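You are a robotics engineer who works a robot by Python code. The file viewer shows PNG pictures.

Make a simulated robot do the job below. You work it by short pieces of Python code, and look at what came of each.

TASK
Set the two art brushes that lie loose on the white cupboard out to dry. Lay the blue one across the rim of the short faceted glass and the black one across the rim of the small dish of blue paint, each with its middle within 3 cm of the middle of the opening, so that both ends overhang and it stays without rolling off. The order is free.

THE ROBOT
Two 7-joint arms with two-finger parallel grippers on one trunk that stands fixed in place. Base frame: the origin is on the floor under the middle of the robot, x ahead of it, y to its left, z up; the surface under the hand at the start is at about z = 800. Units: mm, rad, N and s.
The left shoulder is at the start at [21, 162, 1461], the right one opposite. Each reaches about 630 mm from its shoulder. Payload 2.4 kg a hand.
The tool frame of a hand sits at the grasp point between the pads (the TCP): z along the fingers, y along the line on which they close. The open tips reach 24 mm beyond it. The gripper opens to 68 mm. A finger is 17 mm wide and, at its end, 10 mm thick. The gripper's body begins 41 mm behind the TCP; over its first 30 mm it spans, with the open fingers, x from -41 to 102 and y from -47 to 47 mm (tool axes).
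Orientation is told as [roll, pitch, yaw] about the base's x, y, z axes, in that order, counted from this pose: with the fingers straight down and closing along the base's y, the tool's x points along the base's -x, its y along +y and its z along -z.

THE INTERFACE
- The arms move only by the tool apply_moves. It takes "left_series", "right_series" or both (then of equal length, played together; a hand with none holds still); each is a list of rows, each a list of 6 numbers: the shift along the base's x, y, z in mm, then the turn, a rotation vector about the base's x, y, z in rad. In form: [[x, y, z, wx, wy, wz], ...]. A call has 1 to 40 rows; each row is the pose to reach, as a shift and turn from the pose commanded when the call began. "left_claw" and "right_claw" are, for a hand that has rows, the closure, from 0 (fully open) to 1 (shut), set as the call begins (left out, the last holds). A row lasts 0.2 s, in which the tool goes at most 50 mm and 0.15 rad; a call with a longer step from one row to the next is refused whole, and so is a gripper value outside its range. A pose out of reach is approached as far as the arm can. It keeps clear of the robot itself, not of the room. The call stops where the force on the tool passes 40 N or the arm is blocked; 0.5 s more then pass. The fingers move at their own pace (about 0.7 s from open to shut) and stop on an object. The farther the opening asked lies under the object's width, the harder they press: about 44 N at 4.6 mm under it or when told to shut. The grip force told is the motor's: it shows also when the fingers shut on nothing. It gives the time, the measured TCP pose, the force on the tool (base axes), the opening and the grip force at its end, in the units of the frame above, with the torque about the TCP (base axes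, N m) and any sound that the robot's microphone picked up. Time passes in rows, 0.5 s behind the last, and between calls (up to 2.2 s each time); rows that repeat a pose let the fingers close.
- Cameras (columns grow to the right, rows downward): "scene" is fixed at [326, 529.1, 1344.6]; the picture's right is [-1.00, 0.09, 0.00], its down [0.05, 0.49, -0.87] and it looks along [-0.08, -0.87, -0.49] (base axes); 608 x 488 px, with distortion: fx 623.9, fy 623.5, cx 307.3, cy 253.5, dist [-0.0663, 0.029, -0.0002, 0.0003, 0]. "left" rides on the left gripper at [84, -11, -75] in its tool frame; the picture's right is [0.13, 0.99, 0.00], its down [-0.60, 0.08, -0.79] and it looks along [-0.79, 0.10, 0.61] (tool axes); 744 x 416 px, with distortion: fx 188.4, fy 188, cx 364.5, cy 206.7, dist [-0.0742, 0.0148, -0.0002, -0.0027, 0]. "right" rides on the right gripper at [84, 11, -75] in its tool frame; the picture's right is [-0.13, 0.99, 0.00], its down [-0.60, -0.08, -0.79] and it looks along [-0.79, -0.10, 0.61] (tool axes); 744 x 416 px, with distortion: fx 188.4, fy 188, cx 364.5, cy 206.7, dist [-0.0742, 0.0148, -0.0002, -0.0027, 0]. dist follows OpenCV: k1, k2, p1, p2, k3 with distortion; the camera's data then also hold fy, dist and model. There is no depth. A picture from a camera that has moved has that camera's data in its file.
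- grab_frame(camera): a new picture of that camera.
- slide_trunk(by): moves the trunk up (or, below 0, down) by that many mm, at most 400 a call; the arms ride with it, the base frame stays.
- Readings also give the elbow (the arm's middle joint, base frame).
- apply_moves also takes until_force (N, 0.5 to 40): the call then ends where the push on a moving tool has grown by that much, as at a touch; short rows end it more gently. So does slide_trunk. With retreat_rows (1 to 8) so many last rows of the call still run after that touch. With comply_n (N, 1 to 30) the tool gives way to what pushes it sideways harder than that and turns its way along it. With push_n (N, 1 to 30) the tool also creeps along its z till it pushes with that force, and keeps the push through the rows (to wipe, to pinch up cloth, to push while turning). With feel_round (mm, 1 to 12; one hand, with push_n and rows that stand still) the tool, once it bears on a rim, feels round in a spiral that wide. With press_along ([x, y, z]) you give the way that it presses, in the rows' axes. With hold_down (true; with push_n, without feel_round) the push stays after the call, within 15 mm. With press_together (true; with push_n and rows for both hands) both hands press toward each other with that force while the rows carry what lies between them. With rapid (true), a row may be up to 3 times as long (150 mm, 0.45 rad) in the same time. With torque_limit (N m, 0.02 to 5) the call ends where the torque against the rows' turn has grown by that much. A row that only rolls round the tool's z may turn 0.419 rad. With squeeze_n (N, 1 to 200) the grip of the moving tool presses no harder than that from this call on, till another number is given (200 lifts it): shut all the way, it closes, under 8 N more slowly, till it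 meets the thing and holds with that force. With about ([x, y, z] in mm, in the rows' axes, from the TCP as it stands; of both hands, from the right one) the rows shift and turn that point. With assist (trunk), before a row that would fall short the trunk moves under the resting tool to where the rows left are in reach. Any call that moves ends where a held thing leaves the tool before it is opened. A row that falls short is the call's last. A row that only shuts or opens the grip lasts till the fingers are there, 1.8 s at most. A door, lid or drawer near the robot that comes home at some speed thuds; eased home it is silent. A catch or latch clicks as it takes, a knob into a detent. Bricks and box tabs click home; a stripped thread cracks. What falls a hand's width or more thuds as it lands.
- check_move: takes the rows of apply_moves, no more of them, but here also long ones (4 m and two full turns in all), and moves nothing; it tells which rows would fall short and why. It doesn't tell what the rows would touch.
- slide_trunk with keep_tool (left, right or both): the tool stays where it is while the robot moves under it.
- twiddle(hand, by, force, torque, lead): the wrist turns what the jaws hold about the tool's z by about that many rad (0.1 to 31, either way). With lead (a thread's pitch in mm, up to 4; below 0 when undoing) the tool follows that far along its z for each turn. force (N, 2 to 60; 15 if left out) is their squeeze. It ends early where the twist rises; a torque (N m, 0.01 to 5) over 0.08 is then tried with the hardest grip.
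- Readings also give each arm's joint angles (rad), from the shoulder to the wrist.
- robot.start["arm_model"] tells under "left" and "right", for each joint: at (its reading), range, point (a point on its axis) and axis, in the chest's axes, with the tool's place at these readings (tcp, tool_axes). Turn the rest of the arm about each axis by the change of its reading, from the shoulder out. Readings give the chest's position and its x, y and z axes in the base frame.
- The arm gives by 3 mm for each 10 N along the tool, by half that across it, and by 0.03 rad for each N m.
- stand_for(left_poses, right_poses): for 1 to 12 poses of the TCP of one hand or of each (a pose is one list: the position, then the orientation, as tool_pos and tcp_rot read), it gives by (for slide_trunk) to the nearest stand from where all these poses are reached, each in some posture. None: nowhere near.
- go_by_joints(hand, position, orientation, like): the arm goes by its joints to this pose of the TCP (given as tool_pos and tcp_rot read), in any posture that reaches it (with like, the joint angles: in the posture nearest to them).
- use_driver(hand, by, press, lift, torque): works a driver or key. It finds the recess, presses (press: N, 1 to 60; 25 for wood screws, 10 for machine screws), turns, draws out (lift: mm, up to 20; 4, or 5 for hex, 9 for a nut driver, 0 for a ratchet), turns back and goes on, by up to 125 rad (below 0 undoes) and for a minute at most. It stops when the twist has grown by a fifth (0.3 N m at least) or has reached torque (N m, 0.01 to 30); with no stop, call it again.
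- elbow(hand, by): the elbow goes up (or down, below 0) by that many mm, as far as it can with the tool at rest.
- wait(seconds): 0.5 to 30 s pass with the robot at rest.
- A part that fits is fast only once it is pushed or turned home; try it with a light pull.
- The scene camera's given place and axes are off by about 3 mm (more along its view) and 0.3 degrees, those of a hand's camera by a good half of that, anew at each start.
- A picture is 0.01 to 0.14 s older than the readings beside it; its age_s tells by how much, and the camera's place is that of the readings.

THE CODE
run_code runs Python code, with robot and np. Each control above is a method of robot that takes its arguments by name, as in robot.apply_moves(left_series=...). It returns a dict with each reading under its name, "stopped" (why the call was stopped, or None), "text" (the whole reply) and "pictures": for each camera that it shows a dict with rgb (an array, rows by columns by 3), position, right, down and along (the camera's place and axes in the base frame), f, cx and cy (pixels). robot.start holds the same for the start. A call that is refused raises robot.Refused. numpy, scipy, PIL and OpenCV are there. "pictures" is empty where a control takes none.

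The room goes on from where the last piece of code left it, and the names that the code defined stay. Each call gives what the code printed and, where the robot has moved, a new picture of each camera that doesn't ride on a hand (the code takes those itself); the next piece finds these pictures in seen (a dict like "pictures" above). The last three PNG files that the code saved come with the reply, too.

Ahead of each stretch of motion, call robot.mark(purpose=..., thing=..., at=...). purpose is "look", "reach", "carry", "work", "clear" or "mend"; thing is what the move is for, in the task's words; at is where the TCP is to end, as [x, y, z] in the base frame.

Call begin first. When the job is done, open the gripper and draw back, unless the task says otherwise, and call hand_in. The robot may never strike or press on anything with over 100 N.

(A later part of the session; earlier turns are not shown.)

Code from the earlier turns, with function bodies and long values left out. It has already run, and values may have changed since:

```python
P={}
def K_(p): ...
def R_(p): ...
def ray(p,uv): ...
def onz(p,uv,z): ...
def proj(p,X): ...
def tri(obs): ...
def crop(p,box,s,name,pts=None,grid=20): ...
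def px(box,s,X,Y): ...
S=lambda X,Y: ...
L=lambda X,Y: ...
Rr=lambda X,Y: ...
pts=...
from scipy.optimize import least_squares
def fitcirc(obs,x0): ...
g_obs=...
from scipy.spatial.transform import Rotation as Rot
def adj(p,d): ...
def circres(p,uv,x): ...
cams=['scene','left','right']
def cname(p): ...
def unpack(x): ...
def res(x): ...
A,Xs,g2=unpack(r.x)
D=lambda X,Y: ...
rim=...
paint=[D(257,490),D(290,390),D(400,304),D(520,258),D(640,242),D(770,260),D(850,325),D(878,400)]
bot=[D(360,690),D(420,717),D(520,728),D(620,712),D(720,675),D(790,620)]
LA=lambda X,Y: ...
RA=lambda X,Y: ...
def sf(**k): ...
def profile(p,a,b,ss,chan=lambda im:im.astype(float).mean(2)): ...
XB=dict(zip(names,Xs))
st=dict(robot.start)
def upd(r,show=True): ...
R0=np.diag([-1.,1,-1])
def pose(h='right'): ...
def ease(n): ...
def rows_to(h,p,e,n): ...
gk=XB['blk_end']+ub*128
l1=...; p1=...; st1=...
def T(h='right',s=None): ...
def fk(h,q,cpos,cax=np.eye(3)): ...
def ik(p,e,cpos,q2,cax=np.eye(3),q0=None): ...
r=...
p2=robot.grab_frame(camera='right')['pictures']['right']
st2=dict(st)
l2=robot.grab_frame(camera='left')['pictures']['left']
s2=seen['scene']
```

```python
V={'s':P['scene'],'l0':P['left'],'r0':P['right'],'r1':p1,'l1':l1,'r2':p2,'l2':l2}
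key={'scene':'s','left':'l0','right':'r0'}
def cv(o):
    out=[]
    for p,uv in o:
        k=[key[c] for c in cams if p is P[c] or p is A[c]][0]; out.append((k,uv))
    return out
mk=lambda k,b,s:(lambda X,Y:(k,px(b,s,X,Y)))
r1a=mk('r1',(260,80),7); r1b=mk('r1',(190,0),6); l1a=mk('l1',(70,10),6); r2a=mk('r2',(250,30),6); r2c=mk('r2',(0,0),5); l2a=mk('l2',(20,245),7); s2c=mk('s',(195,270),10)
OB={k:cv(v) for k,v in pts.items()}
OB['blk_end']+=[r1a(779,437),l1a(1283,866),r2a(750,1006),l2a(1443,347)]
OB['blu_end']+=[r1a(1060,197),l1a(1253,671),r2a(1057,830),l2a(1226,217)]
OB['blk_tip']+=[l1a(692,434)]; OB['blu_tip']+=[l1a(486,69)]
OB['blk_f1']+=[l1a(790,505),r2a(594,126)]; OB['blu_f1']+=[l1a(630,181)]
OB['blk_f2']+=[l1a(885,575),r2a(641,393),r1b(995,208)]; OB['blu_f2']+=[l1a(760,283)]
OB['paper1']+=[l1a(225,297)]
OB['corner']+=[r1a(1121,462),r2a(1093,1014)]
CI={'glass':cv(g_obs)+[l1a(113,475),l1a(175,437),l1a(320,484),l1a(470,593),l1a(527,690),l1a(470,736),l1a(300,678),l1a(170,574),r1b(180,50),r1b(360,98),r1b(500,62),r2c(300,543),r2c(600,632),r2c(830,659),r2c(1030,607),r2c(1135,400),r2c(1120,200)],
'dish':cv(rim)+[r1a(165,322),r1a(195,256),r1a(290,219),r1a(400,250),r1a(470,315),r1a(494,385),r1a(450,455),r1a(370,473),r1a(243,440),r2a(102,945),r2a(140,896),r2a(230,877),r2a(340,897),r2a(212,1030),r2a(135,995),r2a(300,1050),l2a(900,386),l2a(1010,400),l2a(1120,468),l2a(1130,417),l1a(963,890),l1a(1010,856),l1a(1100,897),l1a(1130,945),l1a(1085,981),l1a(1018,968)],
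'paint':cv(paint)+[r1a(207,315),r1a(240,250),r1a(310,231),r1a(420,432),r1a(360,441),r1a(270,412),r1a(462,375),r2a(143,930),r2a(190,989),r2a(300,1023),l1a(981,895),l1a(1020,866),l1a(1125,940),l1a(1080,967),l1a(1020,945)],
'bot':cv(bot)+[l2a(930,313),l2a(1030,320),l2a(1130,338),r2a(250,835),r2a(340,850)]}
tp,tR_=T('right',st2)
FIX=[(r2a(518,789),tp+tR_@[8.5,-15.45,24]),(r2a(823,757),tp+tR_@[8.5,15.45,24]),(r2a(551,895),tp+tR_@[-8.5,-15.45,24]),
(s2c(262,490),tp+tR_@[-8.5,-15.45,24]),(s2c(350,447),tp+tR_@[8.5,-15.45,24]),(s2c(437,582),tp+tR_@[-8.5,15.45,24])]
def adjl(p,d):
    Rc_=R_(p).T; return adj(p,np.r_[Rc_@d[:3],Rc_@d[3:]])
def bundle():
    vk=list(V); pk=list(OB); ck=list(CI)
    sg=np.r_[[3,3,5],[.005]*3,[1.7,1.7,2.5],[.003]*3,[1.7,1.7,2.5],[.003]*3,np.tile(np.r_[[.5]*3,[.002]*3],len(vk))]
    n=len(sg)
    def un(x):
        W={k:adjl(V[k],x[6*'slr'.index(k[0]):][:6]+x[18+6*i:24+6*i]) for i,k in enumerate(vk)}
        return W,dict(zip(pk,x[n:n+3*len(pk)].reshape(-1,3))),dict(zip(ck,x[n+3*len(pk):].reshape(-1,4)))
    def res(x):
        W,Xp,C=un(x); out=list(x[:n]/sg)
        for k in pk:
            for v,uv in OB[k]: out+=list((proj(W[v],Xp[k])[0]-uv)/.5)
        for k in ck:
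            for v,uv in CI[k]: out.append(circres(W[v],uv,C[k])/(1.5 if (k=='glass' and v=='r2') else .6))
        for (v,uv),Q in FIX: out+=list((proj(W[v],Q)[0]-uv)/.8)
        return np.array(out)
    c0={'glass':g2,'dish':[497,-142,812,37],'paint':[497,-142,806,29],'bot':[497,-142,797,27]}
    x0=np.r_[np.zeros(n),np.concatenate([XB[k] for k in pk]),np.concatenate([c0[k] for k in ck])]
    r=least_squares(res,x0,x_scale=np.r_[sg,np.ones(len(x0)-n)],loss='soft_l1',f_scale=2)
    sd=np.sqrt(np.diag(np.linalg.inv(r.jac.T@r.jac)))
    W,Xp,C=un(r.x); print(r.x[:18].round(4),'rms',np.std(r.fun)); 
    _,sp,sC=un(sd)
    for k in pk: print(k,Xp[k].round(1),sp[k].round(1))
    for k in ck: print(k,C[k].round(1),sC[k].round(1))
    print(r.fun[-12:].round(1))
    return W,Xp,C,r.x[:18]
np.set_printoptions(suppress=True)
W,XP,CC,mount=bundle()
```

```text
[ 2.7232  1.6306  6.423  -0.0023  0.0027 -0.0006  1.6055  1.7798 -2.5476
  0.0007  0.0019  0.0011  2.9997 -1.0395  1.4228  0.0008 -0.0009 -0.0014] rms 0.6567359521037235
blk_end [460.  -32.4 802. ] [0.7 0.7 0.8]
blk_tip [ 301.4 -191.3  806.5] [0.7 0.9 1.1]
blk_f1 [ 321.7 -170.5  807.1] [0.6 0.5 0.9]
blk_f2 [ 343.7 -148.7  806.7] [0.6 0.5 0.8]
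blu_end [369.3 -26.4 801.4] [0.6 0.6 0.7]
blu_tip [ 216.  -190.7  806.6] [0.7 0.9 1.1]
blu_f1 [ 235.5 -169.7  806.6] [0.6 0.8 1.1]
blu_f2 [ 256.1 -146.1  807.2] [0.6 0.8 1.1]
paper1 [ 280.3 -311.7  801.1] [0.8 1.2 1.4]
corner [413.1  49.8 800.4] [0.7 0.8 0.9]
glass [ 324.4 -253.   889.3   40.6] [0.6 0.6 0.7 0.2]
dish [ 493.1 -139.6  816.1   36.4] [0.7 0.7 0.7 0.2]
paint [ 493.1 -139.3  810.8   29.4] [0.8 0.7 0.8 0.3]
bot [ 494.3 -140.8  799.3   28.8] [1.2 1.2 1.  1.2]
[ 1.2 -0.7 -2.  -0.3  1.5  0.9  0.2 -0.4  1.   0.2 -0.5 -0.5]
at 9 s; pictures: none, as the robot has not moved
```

```python
def camfix(p,c='r'): return adjl(p,mount[6*'slr'.index(c):][:6])
sc=W['s']
def axis(n):
    Q=np.array([XP[n+'_'+k] for k in('end','f2','f1','tip')]); m=Q.mean(0); u=np.linalg.svd(Q-m)[2][0]
    if u@(Q[-1]-Q[0])<0:u=-u
    return m+u*((Q[0]-m)@u),u
e0,u=axis('blk'); gk=e0+u*128; yawk=np.arctan2(-u[1],-u[0]); print(gk,yawk,u)
tilt=.12
ek=[0,-tilt,yawk]; Rk=Rot.from_euler('xyz',ek).as_matrix()@R0
zt=825.7
gp=gk-Rk[:,2]*((zt-gk[2])/np.cos(tilt)); print(gp)
robot.mark(purpose='reach',thing='black brush',at=list(map(float,gp)))
r=upd(robot.apply_moves(right_series=rows_to('right',gp+[0,0,7],ek,6),right_claw=0.62))
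p3=robot.grab_frame(camera='right')['pictures']['right']; st3=dict(st)
crop(p3,(260,60,470,260),5,'a.png',pts=proj(camfix(p3),[e0+u*s for s in(0,50,100,128,165,196,225)]))
```

```text
[ 369.54966311 -122.86099896  805.14597053] 0.7856476385348397 [-0.70674189 -0.70709461  0.02308933]
[ 367.7976131  -124.61392336  825.7       ]
t: 10.6
left_tool_pos: [221.2, 146.4, 785.4]
left_tcp_rot: [0.002, 0.002, -0.001]
left_ft_force: [-0.2, 0.9, -0.1]
left_torque: [0.02, 0.02, 0.02]
left_width: 67.9
left_gripper_force: 0.0
left_joint angles: [-0.056, 0.454, -0.353, 2.29, 0.387, -1.943, 0.595]
left_elbow: [33.5, 259.0, 894.2]
right_tool_pos: [368.6, -126.5, 831.7]
right_tcp_rot: [-0.004, -0.122, 0.792]
right_ft_force: [0.3, -0.8, 0.5]
right_torque: [-0.04, 0.01, 0.01]
right_width: 25.9
right_gripper_force: 0.1
right_joint angles: [0.752, 0.607, -0.801, 1.791, 0.88, -1.688, 0.012]
right_elbow: [185.5, -283.0, 959.9]
right joints allow a turn about the tool's z of: [3.491, -3.142]
trunk travel left (down, up): [-329.0, 521.0]
chest position: [29.0, 0.4, 1116.1]
chest axes: [[0.9949, 0.0, -0.1011], [0.0, 1.0, 0.0001], [0.1011, -0.0001, 0.9949]]
at 11 s; pictures: scene, a.png
```

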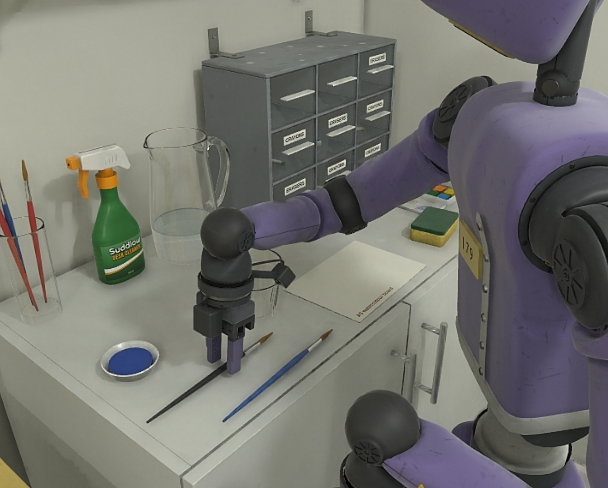

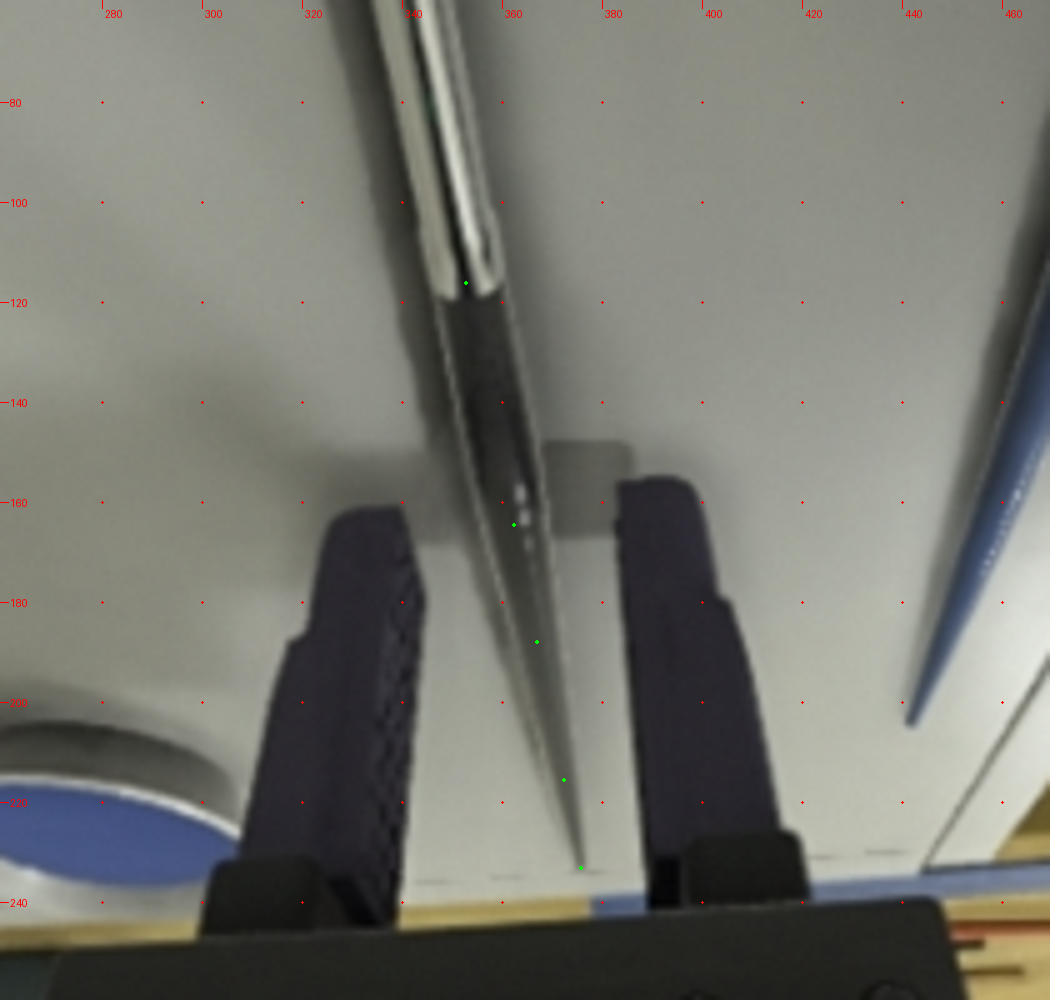

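```python
g_=robot.grab_frame(camera='right'); print(g_.keys(), g_['text'])
for p,s in[(P['right'],robot.start),(p1,st1),(p2,st2),(p3,st3),(g_['pictures']['right'],st3)]:
    a,b=T('right',s); print((b.T@(p['position']-a)).round(2),(b.T@p['right']).round(4),(b.T@p['along']).round(4))
```

```text
dict_keys(['stopped', 'text', 'taken', 'pictures']) taken
[ 84.28  11.54 -75.39] [-0.1295  0.9915  0.0012] [-0.7861 -0.1034  0.6094]
[ 83.8   12.9  -73.61] [-0.1295  0.9917  0.0003] [-0.7874 -0.103   0.6079]
[ 83.6    8.73 -74.38] [-0.1292  0.9917 -0.0021] [-0.7858 -0.1012  0.6099]
[ 83.23  11.41 -75.34] [-0.129   0.9917 -0.0004] [-0.786  -0.1019  0.6099]
[ 83.23  11.41 -75.34] [-0.129   0.9917 -0.0004] [-0.786  -0.1019  0.6099]
at 11 s; pictures: none, as the robot has not moved
```

```python
al=np.array([-.7862,-.1027,.6094]); al/=np.linalg.norm(al); ri=np.array([-.1295,.9916,0]); ri-=al*(ri@al); ri/=np.linalg.norm(ri); Mc=np.array([ri,np.cross(al,ri),al])
def Tp(p):
    Rt=Rot.from_matrix(R_(p).T@Mc).as_matrix(); return p['position']-Rt@[83.8,11.1,-75.0],Rt
tp,tR_=Tp(p2); print(tp,Tp(p3)[0])
FIX=[(r2a(518,789),tp+tR_@[8.5,-15.45,24]),(r2a(823,757),tp+tR_@[8.5,15.45,24]),(r2a(551,895),tp+tR_@[-8.5,-15.45,24]),
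(s2c(262,490),tp+tR_@[-8.5,-15.45,24]),(s2c(350,447),tp+tR_@[8.5,-15.45,24]),(s2c(437,582),tp+tR_@[-8.5,15.45,24])]
V['r3']=p3; r3a=mk('r3',(260,60),5)
OB['blk_end'].append(r3a(581,870)); OB['blu_end'].append(r3a(910,725)); OB['blk_f2'].append(r3a(469,284)); OB['corner'].append(r3a(922,873))
CI['dish']+=[r3a(40,779),r3a(140,792),r3a(220,820)]; CI['paint']+=[r3a(40,873),r3a(150,887)]; CI['bot']+=[r3a(60,720),r3a(160,737),r3a(215,765)]
W,XP,CC,mount=bundle(); sc=W['s']
e0,u=axis('blk'); gk=e0+u*128; yawk=np.arctan2(-u[1],-u[0]); print(gk,yawk,u)
```

```text
[ 351.24017848 -142.25364451  890.95573534] [ 368.66634711 -125.87019041  832.04726043]
[ 1.8065  1.5971  6.6677 -0.0023  0.0022  0.0001  0.9302  2.2254 -1.7562
  0.0005  0.0016  0.001   1.0781 -1.0889  1.9663  0.0003 -0.0004 -0.001 ] rms 0.6391004606174827
blk_end [461.7 -33.3 801.7] [0.7 0.7 0.7]
blk_tip [ 302.8 -192.7  805.7] [0.7 0.9 1.1]
blk_f1 [ 323.2 -171.7  806.4] [0.6 0.5 0.9]
blk_f2 [ 345.1 -149.9  805.9] [0.6 0.5 0.8]
blu_end [370.9 -27.4 801. ] [0.6 0.6 0.6]
blu_tip [ 217.2 -192.1  805.7] [0.7 0.9 1.1]
blu_f1 [ 236.8 -171.1  805.7] [0.6 0.8 1.1]
blu_f2 [ 257.5 -147.4  806.3] [0.6 0.8 1.1]
paper1 [ 281.7 -313.4  800.3] [0.8 1.2 1.4]
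corner [414.7  48.9 799.7] [0.7 0.8 0.8]
glass [ 325.8 -254.5  888.7   40.7] [0.6 0.6 0.6 0.2]
dish [ 494.7 -140.7  815.6   36.5] [0.7 0.6 0.6 0.2]
paint [ 494.8 -140.5  810.4   29.5] [0.8 0.7 0.8 0.3]
bot [ 495.6 -141.9  799.    29. ] [1.1 1.  1.  1.2]
[ 0.9 -0.7 -2.5 -0.3  1.3  0.8 -0.  -0.4  0.8  0.2 -0.8 -0.6]
[ 371.2206829  -123.84759     804.55098952] 0.786228589801981 [-0.70637054 -0.70754469  0.02052226]
at 11 s; pictures: none, as the robot has not moved
```

```python
def rest():
    p=robot.grab_frame(camera='right')['pictures']['right']; a,b=Tp(p)
    st['right_tool_pos']=a; st['right_tcp_rot']=Rot.from_matrix(b@R0).as_euler('xyz'); return p
def brief(r): 
    upd(r,False); print('\n'.join(l for l in r['text'].split('\n') if not l.startswith(('left','chest','trunk','right joints'))),'\n')
    return r
rest()
zt=825.3; gp=gk-Rk[:,2]*((zt-gk[2])/np.cos(tilt)); print(gp)
r=brief(robot.apply_moves(right_series=rows_to('right',gp,[0,-tilt,yawk],4),until_force=3))
if r['stopped'] is None:
    r=brief(robot.apply_moves(right_series=[[0]*6],right_claw=1,squeeze_n=15))
p4=rest(); print(st['right_tool_pos'],st['right_tcp_rot'])
crop(p4,(260,60,470,260),5,'a.png',pts=proj(camfix(p4),[e0+u*s for s in(0,50,100,128,165,196,225)]))
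```

```text
[ 369.45201248 -125.61714311  825.3       ]
t: 11.6
right_tool_pos: [370.9, -125.5, 824.6]
right_tcp_rot: [0.005, -0.116, 0.782]
right_ft_force: [-0.4, 1.2, 0.0]
right_torque: [-0.01, -0.02, 0.03]
right_width: 25.9
right_gripper_force: 0.0
right_joint angles: [0.75, 0.595, -0.806, 1.759, 0.873, -1.676, 0.009]
right_elbow: [185.6, -279.9, 961.2] 

t: 13.2
right_tool_pos: [371.0, -125.5, 824.6]
right_tcp_rot: [0.003, -0.116, 0.782]
right_ft_force: [0.0, 0.4, 0.5]
right_mean force: [0.08, -0.05, 0.16]
right_torque: [0.0, -0.01, 0.01]
right_width: 7.9
right_gripper_force: 28.4
right_joint angles: [0.75, 0.595, -0.808, 1.759, 0.873, -1.676, 0.007]
right_elbow: [185.6, -279.9, 961.2] 

[ 370.81638066 -124.85291649  824.70869772] [ 0.00425704 -0.11547674  0.77983116]
at 13 s; pictures: scene, a.png
```

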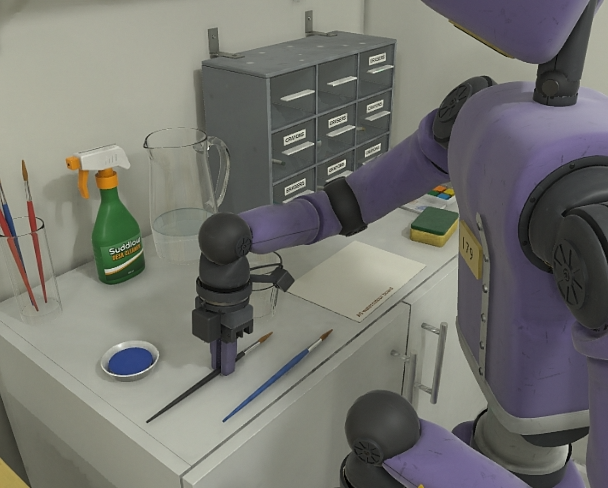

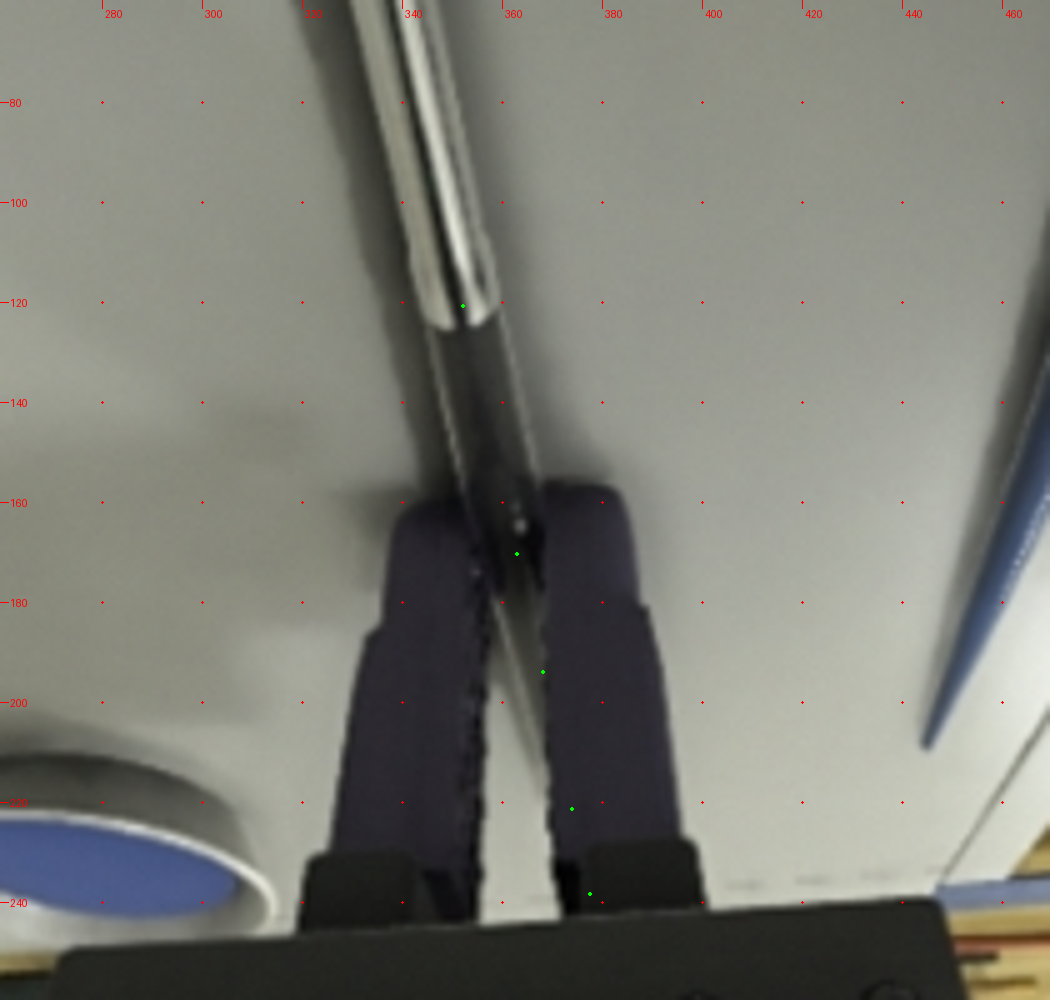

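```python
tg,Rg=Tp(p4)
bl=Rg.T@(e0+u*125-tg); ul=Rg.T@u; bl[1]=0; ul[1]=0; ul/=np.linalg.norm(ul); print(bl,ul)
def place_pose(c,zaxis,yaw,bl,ul):
    pit=np.arctan2(ul[2],ul[0]); e=[0,pit,yaw]; Rm=Rot.from_euler('xyz',e).as_matrix()@R0
    return np.r_[c[:2],zaxis]-Rm@bl,e,Rm@ul
pp,ep,chk=place_pose(CC['dish'],815.9+3.6,0.0,bl,ul); print(pp,ep,chk)
def arc(p,e,n,h0,h1,lag=0.12):
    p0,r0=pose(); w=(Rot.from_euler('xyz',e)*r0.inv()).as_rotvec(); d=np.array(p)-p0
    B=[np.zeros(3),np.array([0,0,h0*.6]),np.array([0,0,h0]),d+[0,0,h1],d+[0,0,h1*.6],d]
    from math import comb
    out=[]
    for s in ease(n):
        b=[comb(5,i)*s**i*(1-s)**(5-i) for i in range(6)]
        out.append(list(map(float,np.r_[sum(x*y for x,y in zip(b,B)),w*sum(b[3:])])))
    return out
RS=arc(pp+[0,0,8],ep,18,60,35)
def camclear(RS):
    p0,r0=pose(); g=CC['glass']; o=[]
    bx=np.array([np.array([84,11,-75])+a*14*Mc[0]+b*14*Mc[1]-c*Mc[2] for a in(-1,0,1) for b in(-1,0,1) for c in(0,13,26)])
    for r in RS:
        Rm=(Rot.from_rotvec(r[3:])*r0).as_matrix()@R0; Q=p0+r[:3]+bx@Rm.T
        o.append(np.hypot(np.maximum(np.hypot(*(Q[:,:2]-g[:2]).T)-42,0),np.maximum(Q[:,2]-890,0)).min())
    return np.round(o)
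print(np.round(RS,2)); print(camclear(RS))
c=robot.check_move(right_series=RS); print(c['text'])
if 'fall short' not in c['text'] and camclear(RS).min()>10:
    robot.mark(purpose='carry',thing='black brush',at=list(map(float,pp)))
    r=brief(robot.apply_moves(right_series=RS))
    p5=rest(); print(st['right_tool_pos'],st['right_tcp_rot'])
    t5,R5=Tp(p5); B5=[t5+R5@(bl+ul*(s-125)) for s in(0,50,89,125,161,165,196,225)]
    circ=lambda c:[[c[0]+c[3]*np.cos(t),c[1]+c[3]*np.sin(t),c[2]] for t in np.arange(24)*np.pi/12]
    s5=robot.grab_frame(camera='scene')['pictures']['scene']; l5=robot.grab_frame(camera='left')['pictures']['left']
    crop(p5,(260,30,470,250),5,'a.png',pts=proj(camfix(p5),B5+circ(CC['dish'])))
    crop(s5,(10,290,230,400),6,'b.png',pts=proj(sc,B5+circ(CC['dish'])))
    crop(l5,(20,260,240,350),6,'c.png',pts=proj(W['l2'],B5+circ(CC['dish'])))
```

```text
[-1.63741516  0.         20.54649553] [ 0.99076264  0.         -0.13560752]
[ 490.30613258 -140.73660253  839.63465425] [0, np.float64(-0.1360266225394815), 0.0] [-1.  0.  0.]
[[  0.    -0.     1.36   0.    -0.    -0.  ]
 [  0.03  -0.     5.31   0.    -0.    -0.  ]
 [  0.32  -0.04  11.48   0.    -0.    -0.  ]
 [  1.59  -0.21  19.21   0.    -0.    -0.01]
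 [  5.11  -0.68  27.66   0.    -0.    -0.03]
 [ 12.37  -1.64  35.82   0.    -0.    -0.08]
 [ 24.31  -3.23  42.73   0.    -0.    -0.16]
 [ 40.68  -5.41  47.62   0.    -0.01  -0.27]
 [ 59.74  -7.94  50.06   0.    -0.01  -0.39]
 [ 78.81 -10.48  49.99   0.    -0.01  -0.51]
 [ 95.18 -12.65  47.74   0.    -0.02  -0.62]
 [107.12 -14.24  43.89   0.    -0.02  -0.7 ]
 [114.38 -15.2   39.13   0.    -0.02  -0.75]
 [117.9  -15.67  34.16   0.    -0.02  -0.77]
 [119.17 -15.84  29.63   0.    -0.02  -0.78]
 [119.46 -15.88  26.03   0.    -0.02  -0.78]
 [119.49 -15.88  23.72   0.    -0.02  -0.78]
 [119.49 -15.88  22.93   0.    -0.02  -0.78]]
[19. 19. 20. 22. 26. 32. 39. 46. 54. 64. 73. 79. 83. 84. 84. 83. 82. 82.]
every row is in reach
t: 17.1
right_tool_pos: [490.1, -140.4, 847.2]
right_tcp_rot: [-0.005, -0.136, 0.009]
right_ft_force: [-0.2, 0.3, 0.5]
right_torque: [0.0, -0.01, -0.02]
right_width: 7.9
right_gripper_force: 29.3
right_joint angles: [1.093, 0.267, -0.73, 0.969, 0.682, -1.583, 0.382]
right_elbow: [253.0, -208.2, 1002.7] 

[ 488.8527359  -139.02820123  847.92403009] [-0.00372021 -0.1373769   0.00697358]
at 17 s; pictures: scene, a.png, b.png, c.png
```

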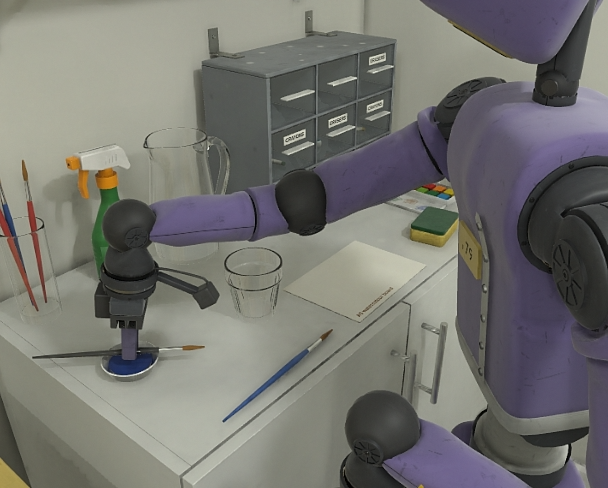

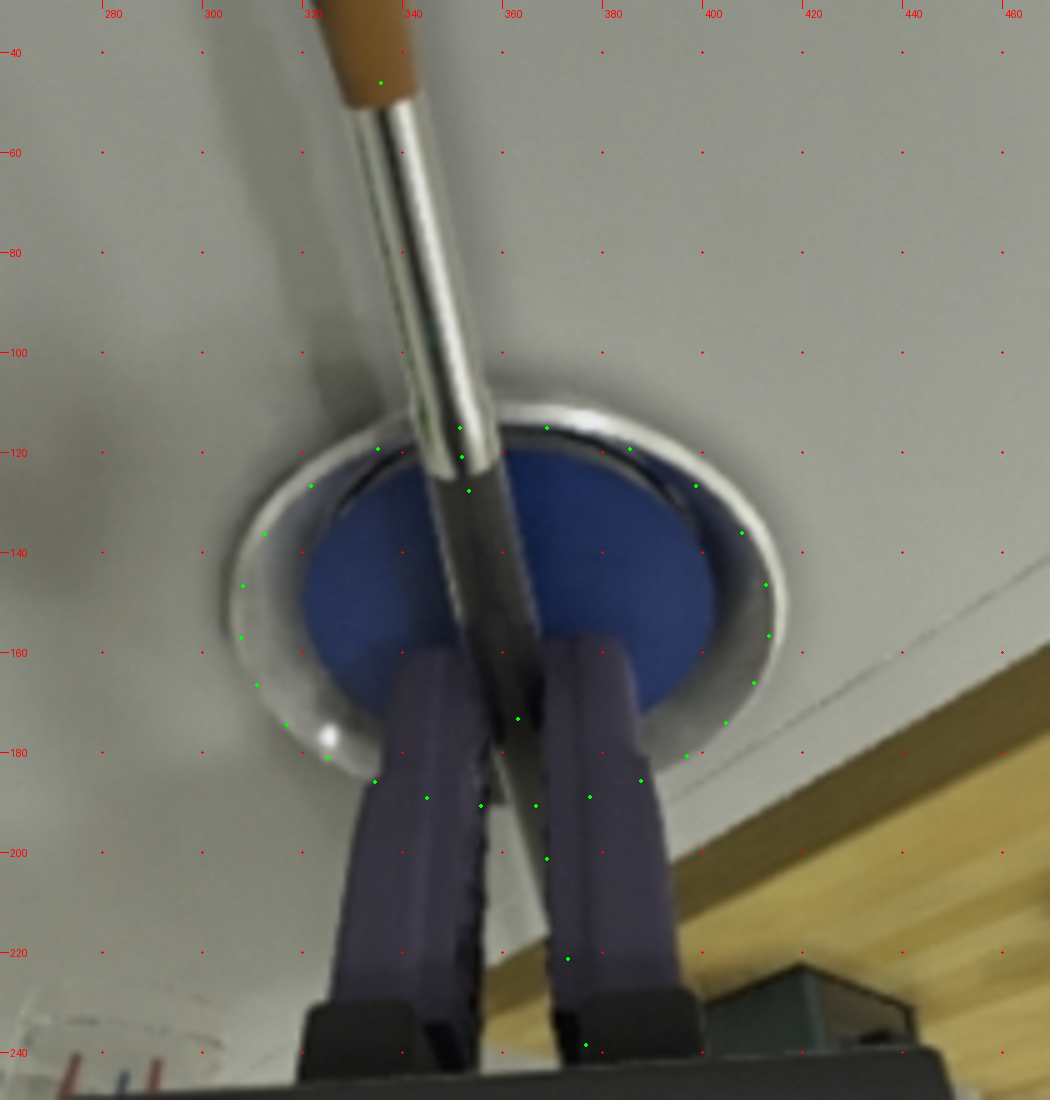

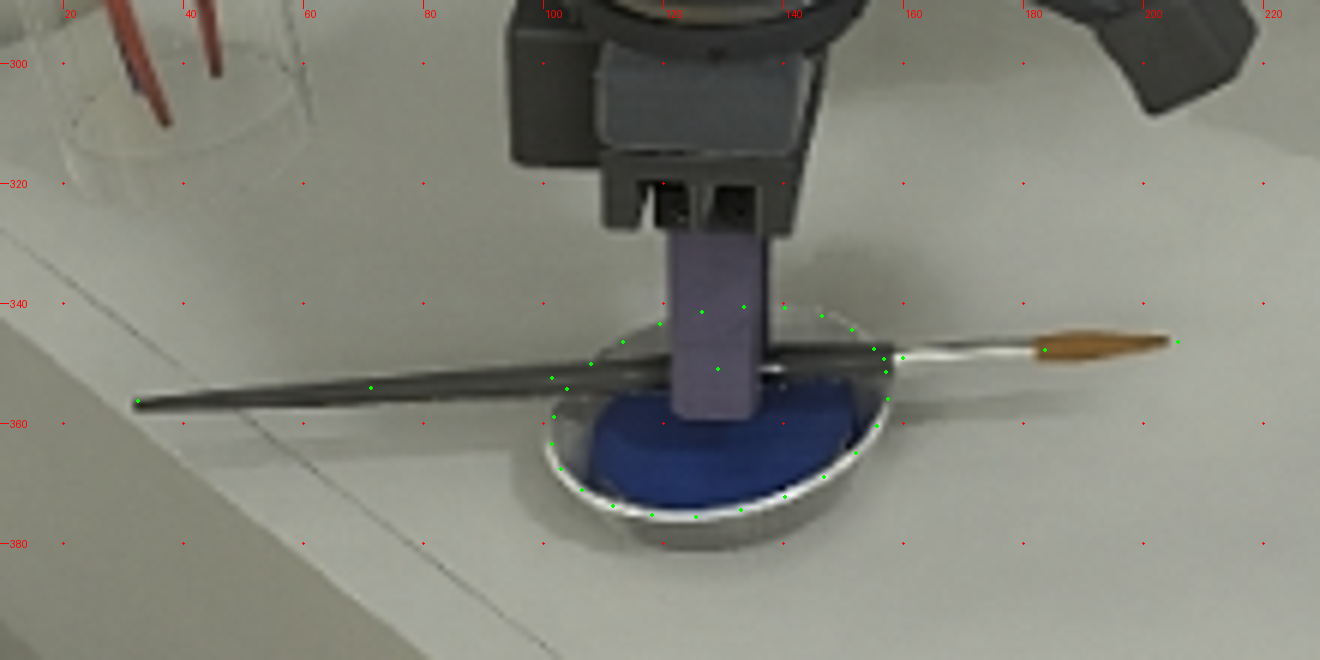

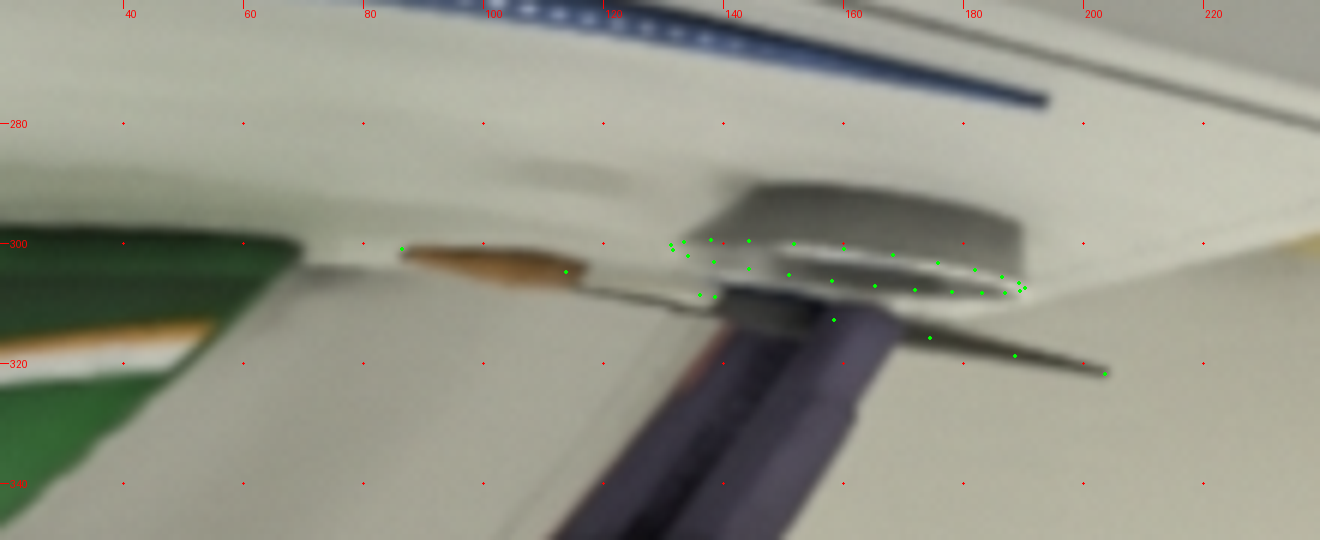

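```python
V['r5']=p5; r5a=mk('r5',(260,30),5)
CI['dish']+=[r5a(233,600),r5a(260,520),r5a(340,455),r5a(520,411),r5a(600,421),r5a(700,469),r5a(760,535),r5a(781,605),r5a(760,690),r5a(700,745),r5a(262,695),r5a(330,755)]
W,XP,CC,mount=bundle(); sc=W['s']
pp,ep,chk=place_pose(CC['dish'],CC['dish'][2]+.3+3.6,0.0,bl,ul); print(pp)
now=(np.array([490.1,-140.4,847.2])+t5)/2; d=pp-now; print(d)
zs=[-1,-2.5,-4,-5,-5.6,-6.2,-6.7,-7.2,-7.7,-8.2,-8.7,-9.2]
RS=[[float(d[0]*min(1,(i+1)/3)),float(d[1]*min(1,(i+1)/3)),z,0,0,0] for i,z in enumerate(zs)]
if np.abs(d[:2]).max()<4:
    r=brief(robot.apply_moves(right_series=RS,until_force=1.8))
def look3(cn,bs,bl_):
    global p5,s5,l5
    p5=rest(); print(st['right_tool_pos'],st['right_tcp_rot'])
    s5=robot.grab_frame(camera='scene')['pictures']['scene']; l5=robot.grab_frame(camera='left')['pictures']['left']
    crop(p5,(260,30,470,250),4,'a.png',grid=0);crop(s5,bs,6,'b.png',grid=0);crop(l5,bl_,6,'c.png',grid=0)
look3('dish',(10,290,230,400),(20,260,240,350))
```

```text
[ 1.5583  2.3423  8.1527 -0.0017  0.0024 -0.0005  0.7617  2.0547 -1.4412
  0.0004  0.0017  0.0007  1.151  -1.1394  2.8184  0.0001  0.0004 -0.0013] rms 0.6557866174281507
blk_end [461.3 -33.2 801.9] [0.7 0.6 0.7]
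blk_tip [ 302.8 -192.4  806. ] [0.7 0.8 1.1]
blk_f1 [ 323.3 -171.4  806.7] [0.6 0.5 0.8]
blk_f2 [ 345.1 -149.7  806.1] [0.5 0.5 0.8]
blu_end [370.8 -27.3 801.1] [0.6 0.6 0.6]
blu_tip [ 217.4 -191.9  805.9] [0.7 0.9 1.1]
blu_f1 [ 236.9 -170.9  805.9] [0.6 0.8 1.1]
blu_f2 [ 257.6 -147.2  806.5] [0.6 0.8 1. ]
paper1 [ 281.8 -312.8  800.6] [0.7 1.2 1.3]
corner [414.4  48.7 799.7] [0.7 0.8 0.8]
glass [ 325.9 -254.   888.8   40.7] [0.6 0.5 0.6 0.2]
dish [ 494.  -140.1  816.    36.7] [0.6 0.5 0.6 0.2]
paint [ 494.3 -140.1  810.5   29.4] [0.7 0.6 0.7 0.3]
bot [ 495.1 -141.4  799.2   29. ] [1.1 1.  1.  1.2]
[ 0.5 -0.9 -2.6 -0.4  0.9  0.7 -0.1 -0.5  0.7  0.1 -0.9 -0.7]
[ 489.56605176 -140.13112374  840.04130229]
[ 0.08968381 -0.41702312 -7.52071275]
t: 19.1
right_tool_pos: [489.9, -141.4, 841.4]
right_tcp_rot: [-0.005, -0.136, 0.008]
right_ft_force: [-0.2, -0.9, 0.3]
right_torque: [-0.02, 0.01, -0.02]
right_width: 7.9
right_gripper_force: 28.4
right_joint angles: [1.084, 0.265, -0.731, 0.953, 0.679, -1.562, 0.375]
right_elbow: [247.5, -206.9, 999.9]
stopped in row 8 (right hand): the force on the tool changed by as much as was asked; the commanded pose now lies on the row's line, as far along as the tool got 

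[ 488.95006587 -139.85490106  841.64232152] [-0.00227813 -0.13560123  0.00768094]
at 19 s; pictures: scene, a.png, b.png, c.png
```

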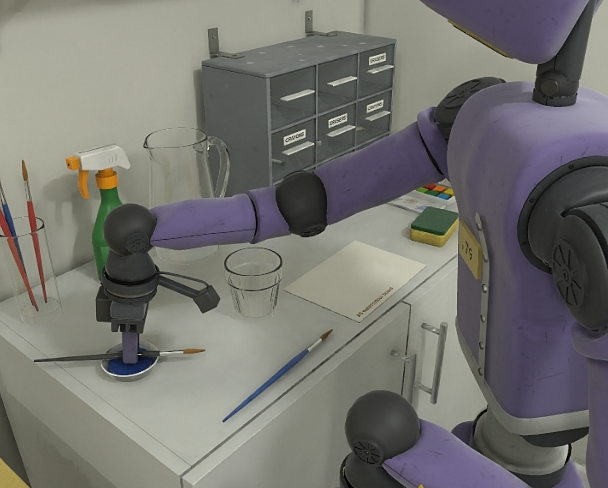

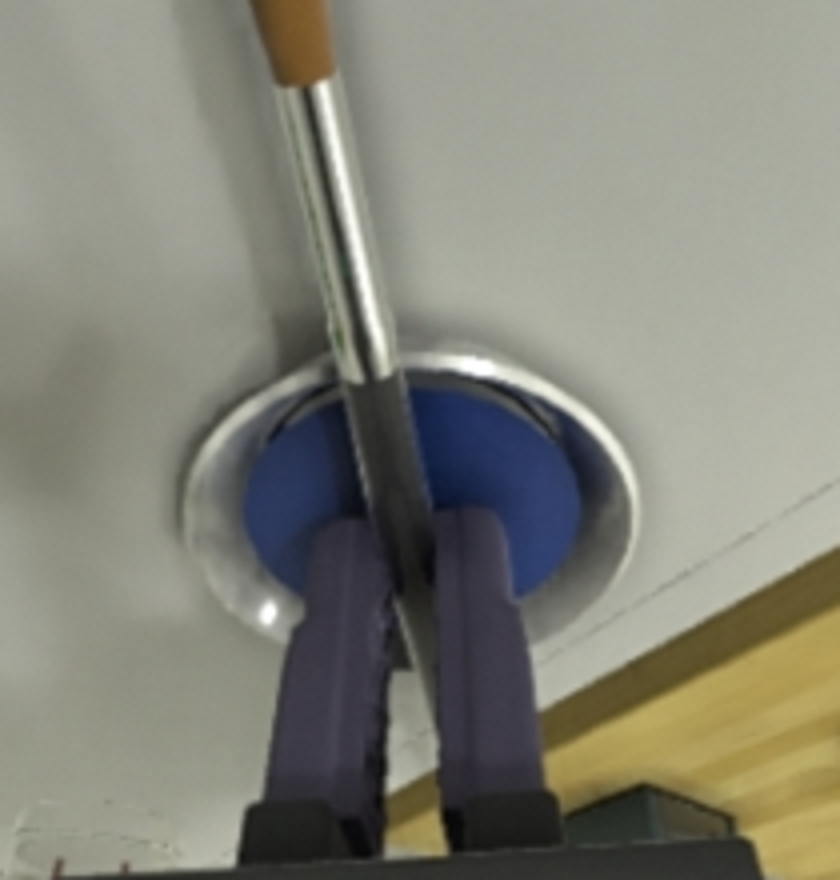

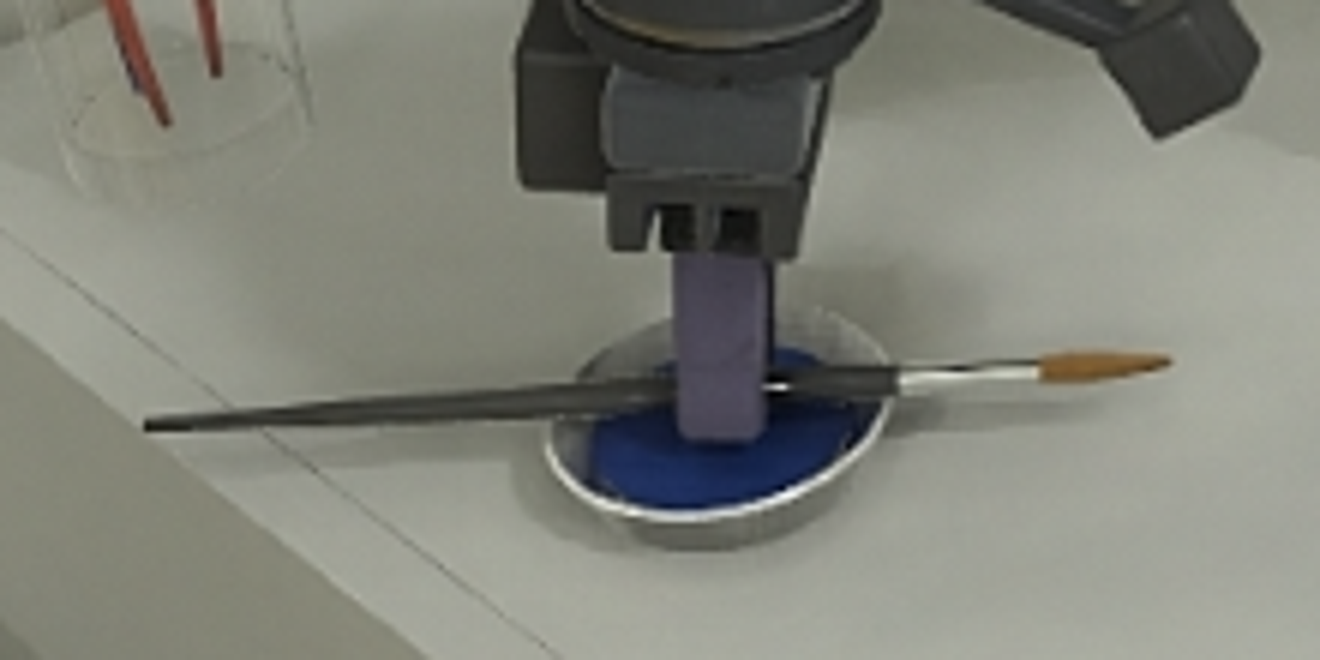

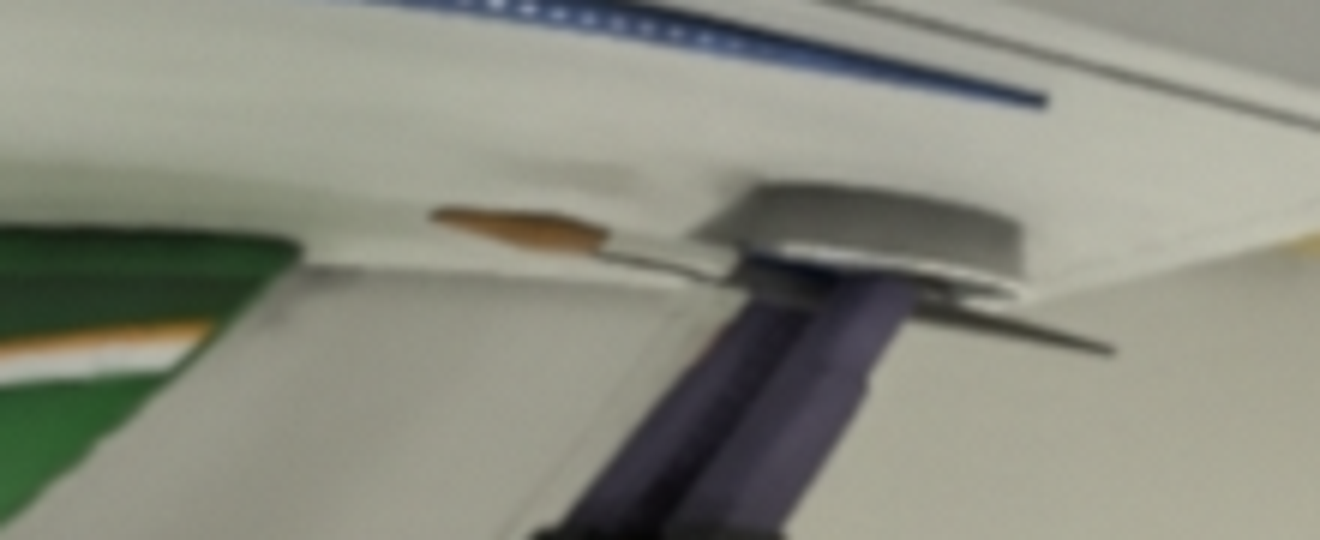

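```python
robot.mark(purpose='clear',thing='black brush',at=[485.,-140.,880.])
r=brief(robot.apply_moves(right_series=[[0]*6],right_claw=0.68))
look3('dish',(10,290,230,400),(20,260,240,350))
```

```text
t: 19.9
right_tool_pos: [489.6, -141.5, 841.4]
right_tcp_rot: [-0.005, -0.134, 0.009]
right_ft_force: [-0.5, -0.7, 0.0]
right_mean force: [-0.08, 0.11, 0.21]
right_torque: [-0.01, -0.02, -0.02]
right_width: 21.8
right_gripper_force: 0.3
right_joint angles: [1.084, 0.265, -0.73, 0.955, 0.679, -1.564, 0.375]
right_elbow: [247.5, -206.9, 999.9] 

[ 488.69473136 -140.01956731  841.65453426] [-0.00227516 -0.13465903  0.00806259]
at 20 s; pictures: scene, a.png, b.png, c.png
```

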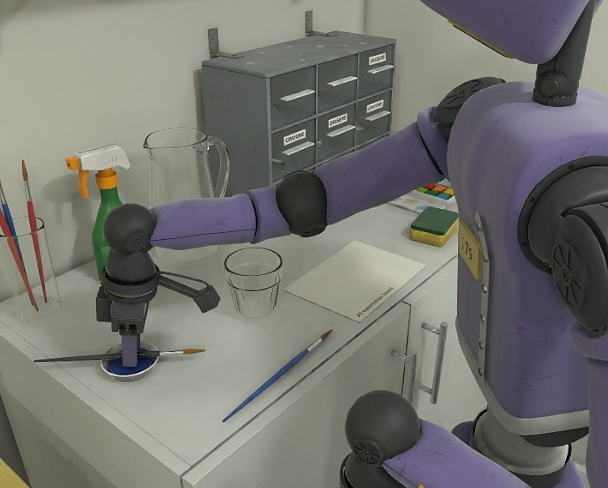

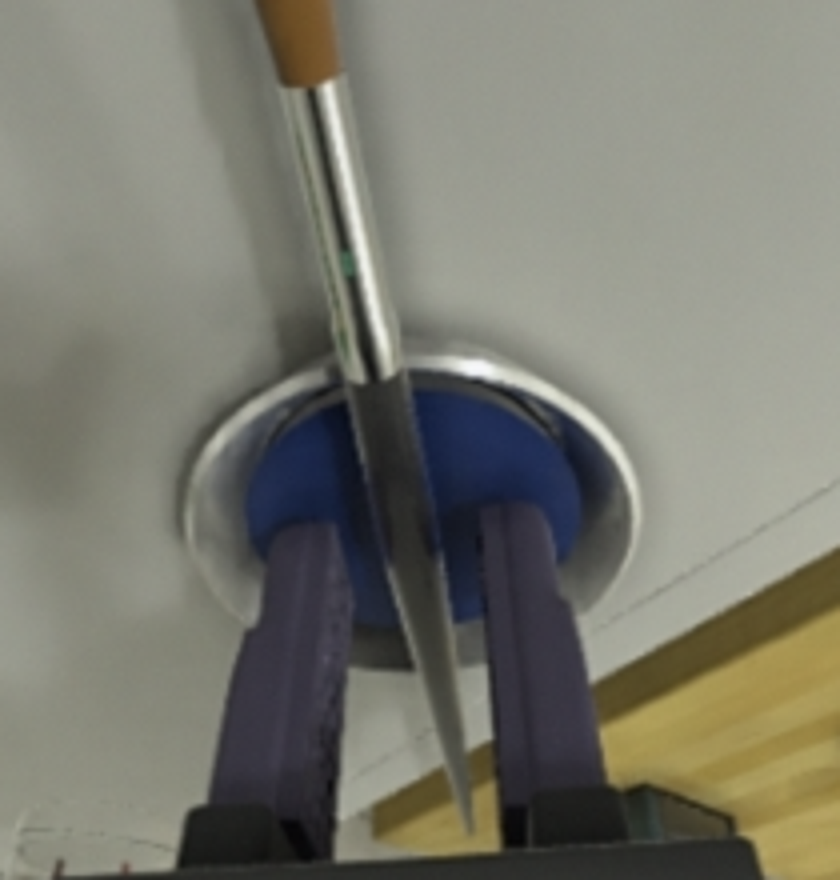

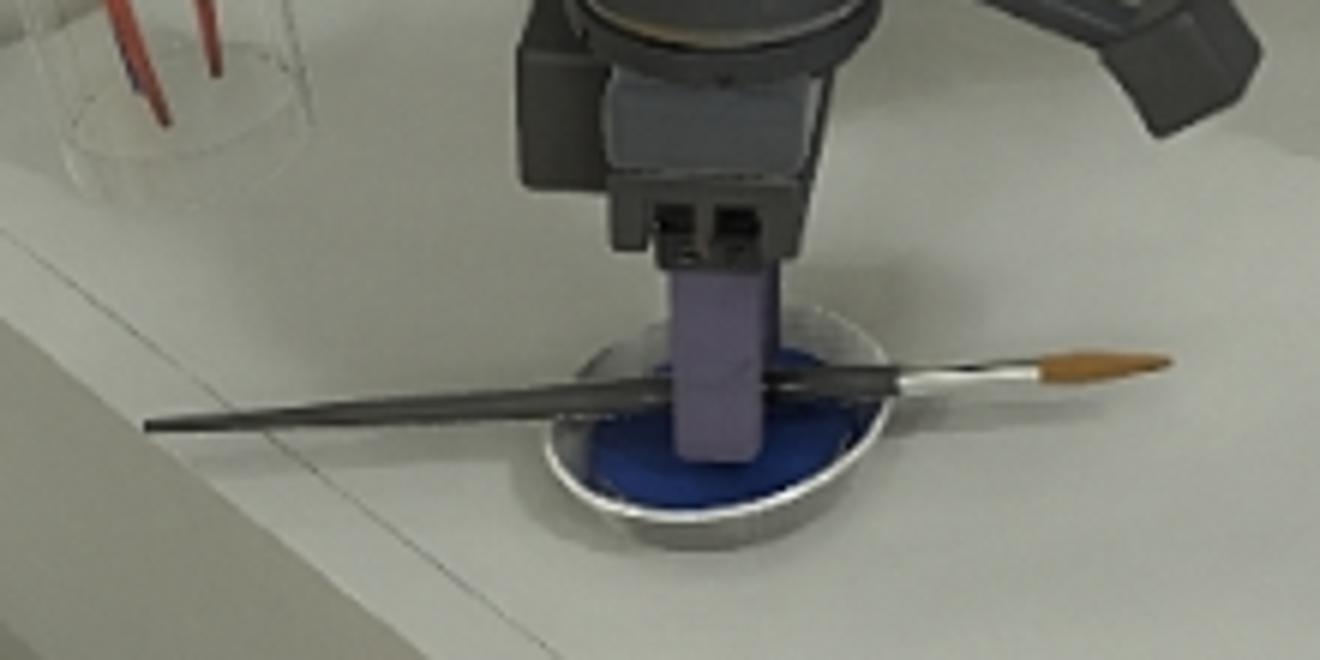

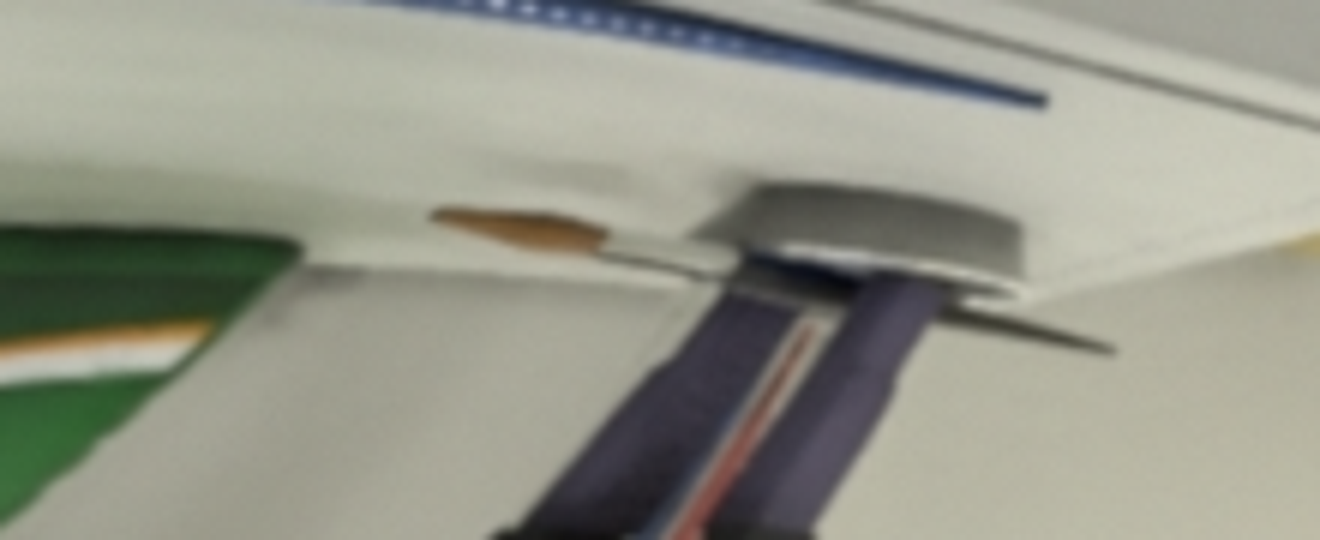

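```python
e0b,ub=axis('blu'); gb=e0b+ub*127; yawb=np.arctan2(-ub[1],-ub[0]); print(gb,yawb,ub)
eb=[0,-.11,yawb]; Rb=Rot.from_euler('xyz',eb).as_matrix()@R0
gpb=gb-Rb[:,2]*((825.0-gb[2])/np.cos(.11)); print(gpb)
st['right_tool_pos']=np.array([489.3,-140.6,841.5])
RS=arc(gpb+[0,0,8],eb,18,65,55); print(np.round(RS,2)[:7]); print(camclear(RS))
c=robot.check_move(right_series=RS); print(c['text'])
for q2 in(.1,.4,.7): print(ik(gpb,eb,np.array(st['chest position']),q2,st['chest axes']))
if 'fall short' not in c['text'] and camclear(RS).min()>10:
    robot.mark(purpose='reach',thing='blue brush',at=list(map(float,gpb)))
    r=brief(robot.apply_moves(right_series=RS)); end_read=np.array(r['right_tool_pos'])
    p6=rest(); print(st['right_tool_pos'],st['right_tcp_rot'])
    crop(p6,(240,40,480,260),5,'a.png',pts=proj(camfix(p6),[e0b+ub*s for s in(0,50,100,127,165,196,225)]))
```

```text
[ 284.00292385 -120.03619593  804.39475038] 0.8198471151977594 [-0.6821482  -0.73084355  0.02327112]
[ 282.45009516 -121.69987375  825.        ]
[[ -0.     0.     1.47  -0.     0.     0.  ]
 [ -0.05   0.     5.75  -0.     0.     0.  ]
 [ -0.56   0.05  12.39  -0.     0.     0.  ]
 [ -2.76   0.25  20.59  -0.     0.     0.01]
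 [ -8.85   0.81  29.23  -0.     0.     0.03]
 [-21.41   1.96  37.    -0.     0.     0.08]
 [-42.09   3.85  42.65  -0.     0.     0.17]]
[80. 81. 82. 84. 84. 80. 74. 68. 66. 68. 73. 78. 81. 83. 82. 81. 80. 80.]
every row is in reach
(array([ 0.24,  0.39, -0.37,  2.18,  0.51, -2.01, -0.19]), np.float64(0.1), array([  99., -241.,  895.]))
(array([ 0.24,  0.4 , -0.38,  2.18,  0.52, -2.  , -0.18]), np.float64(0.0), array([ 100., -244.,  897.]))
(array([ 0.45,  0.7 , -0.71,  2.18,  0.79, -1.77,  0.13]), np.float64(0.0), array([ 130., -300.,  940.]))
t: 23.7
right_tool_pos: [281.9, -123.7, 834.7]
right_tcp_rot: [0.006, -0.112, 0.813]
right_ft_force: [0.6, -0.4, 0.0]
right_torque: [0.0, -0.01, 0.0]
right_width: 21.8
right_gripper_force: 0.0
right_joint angles: [0.679, 0.841, -0.967, 2.222, 0.925, -1.639, 0.309]
right_elbow: [153.6, -323.8, 976.6] 

[ 281.77354024 -122.57984255  833.57146616] [ 0.00556557 -0.11413448  0.8127312 ]
at 24 s; pictures: scene, a.png
```

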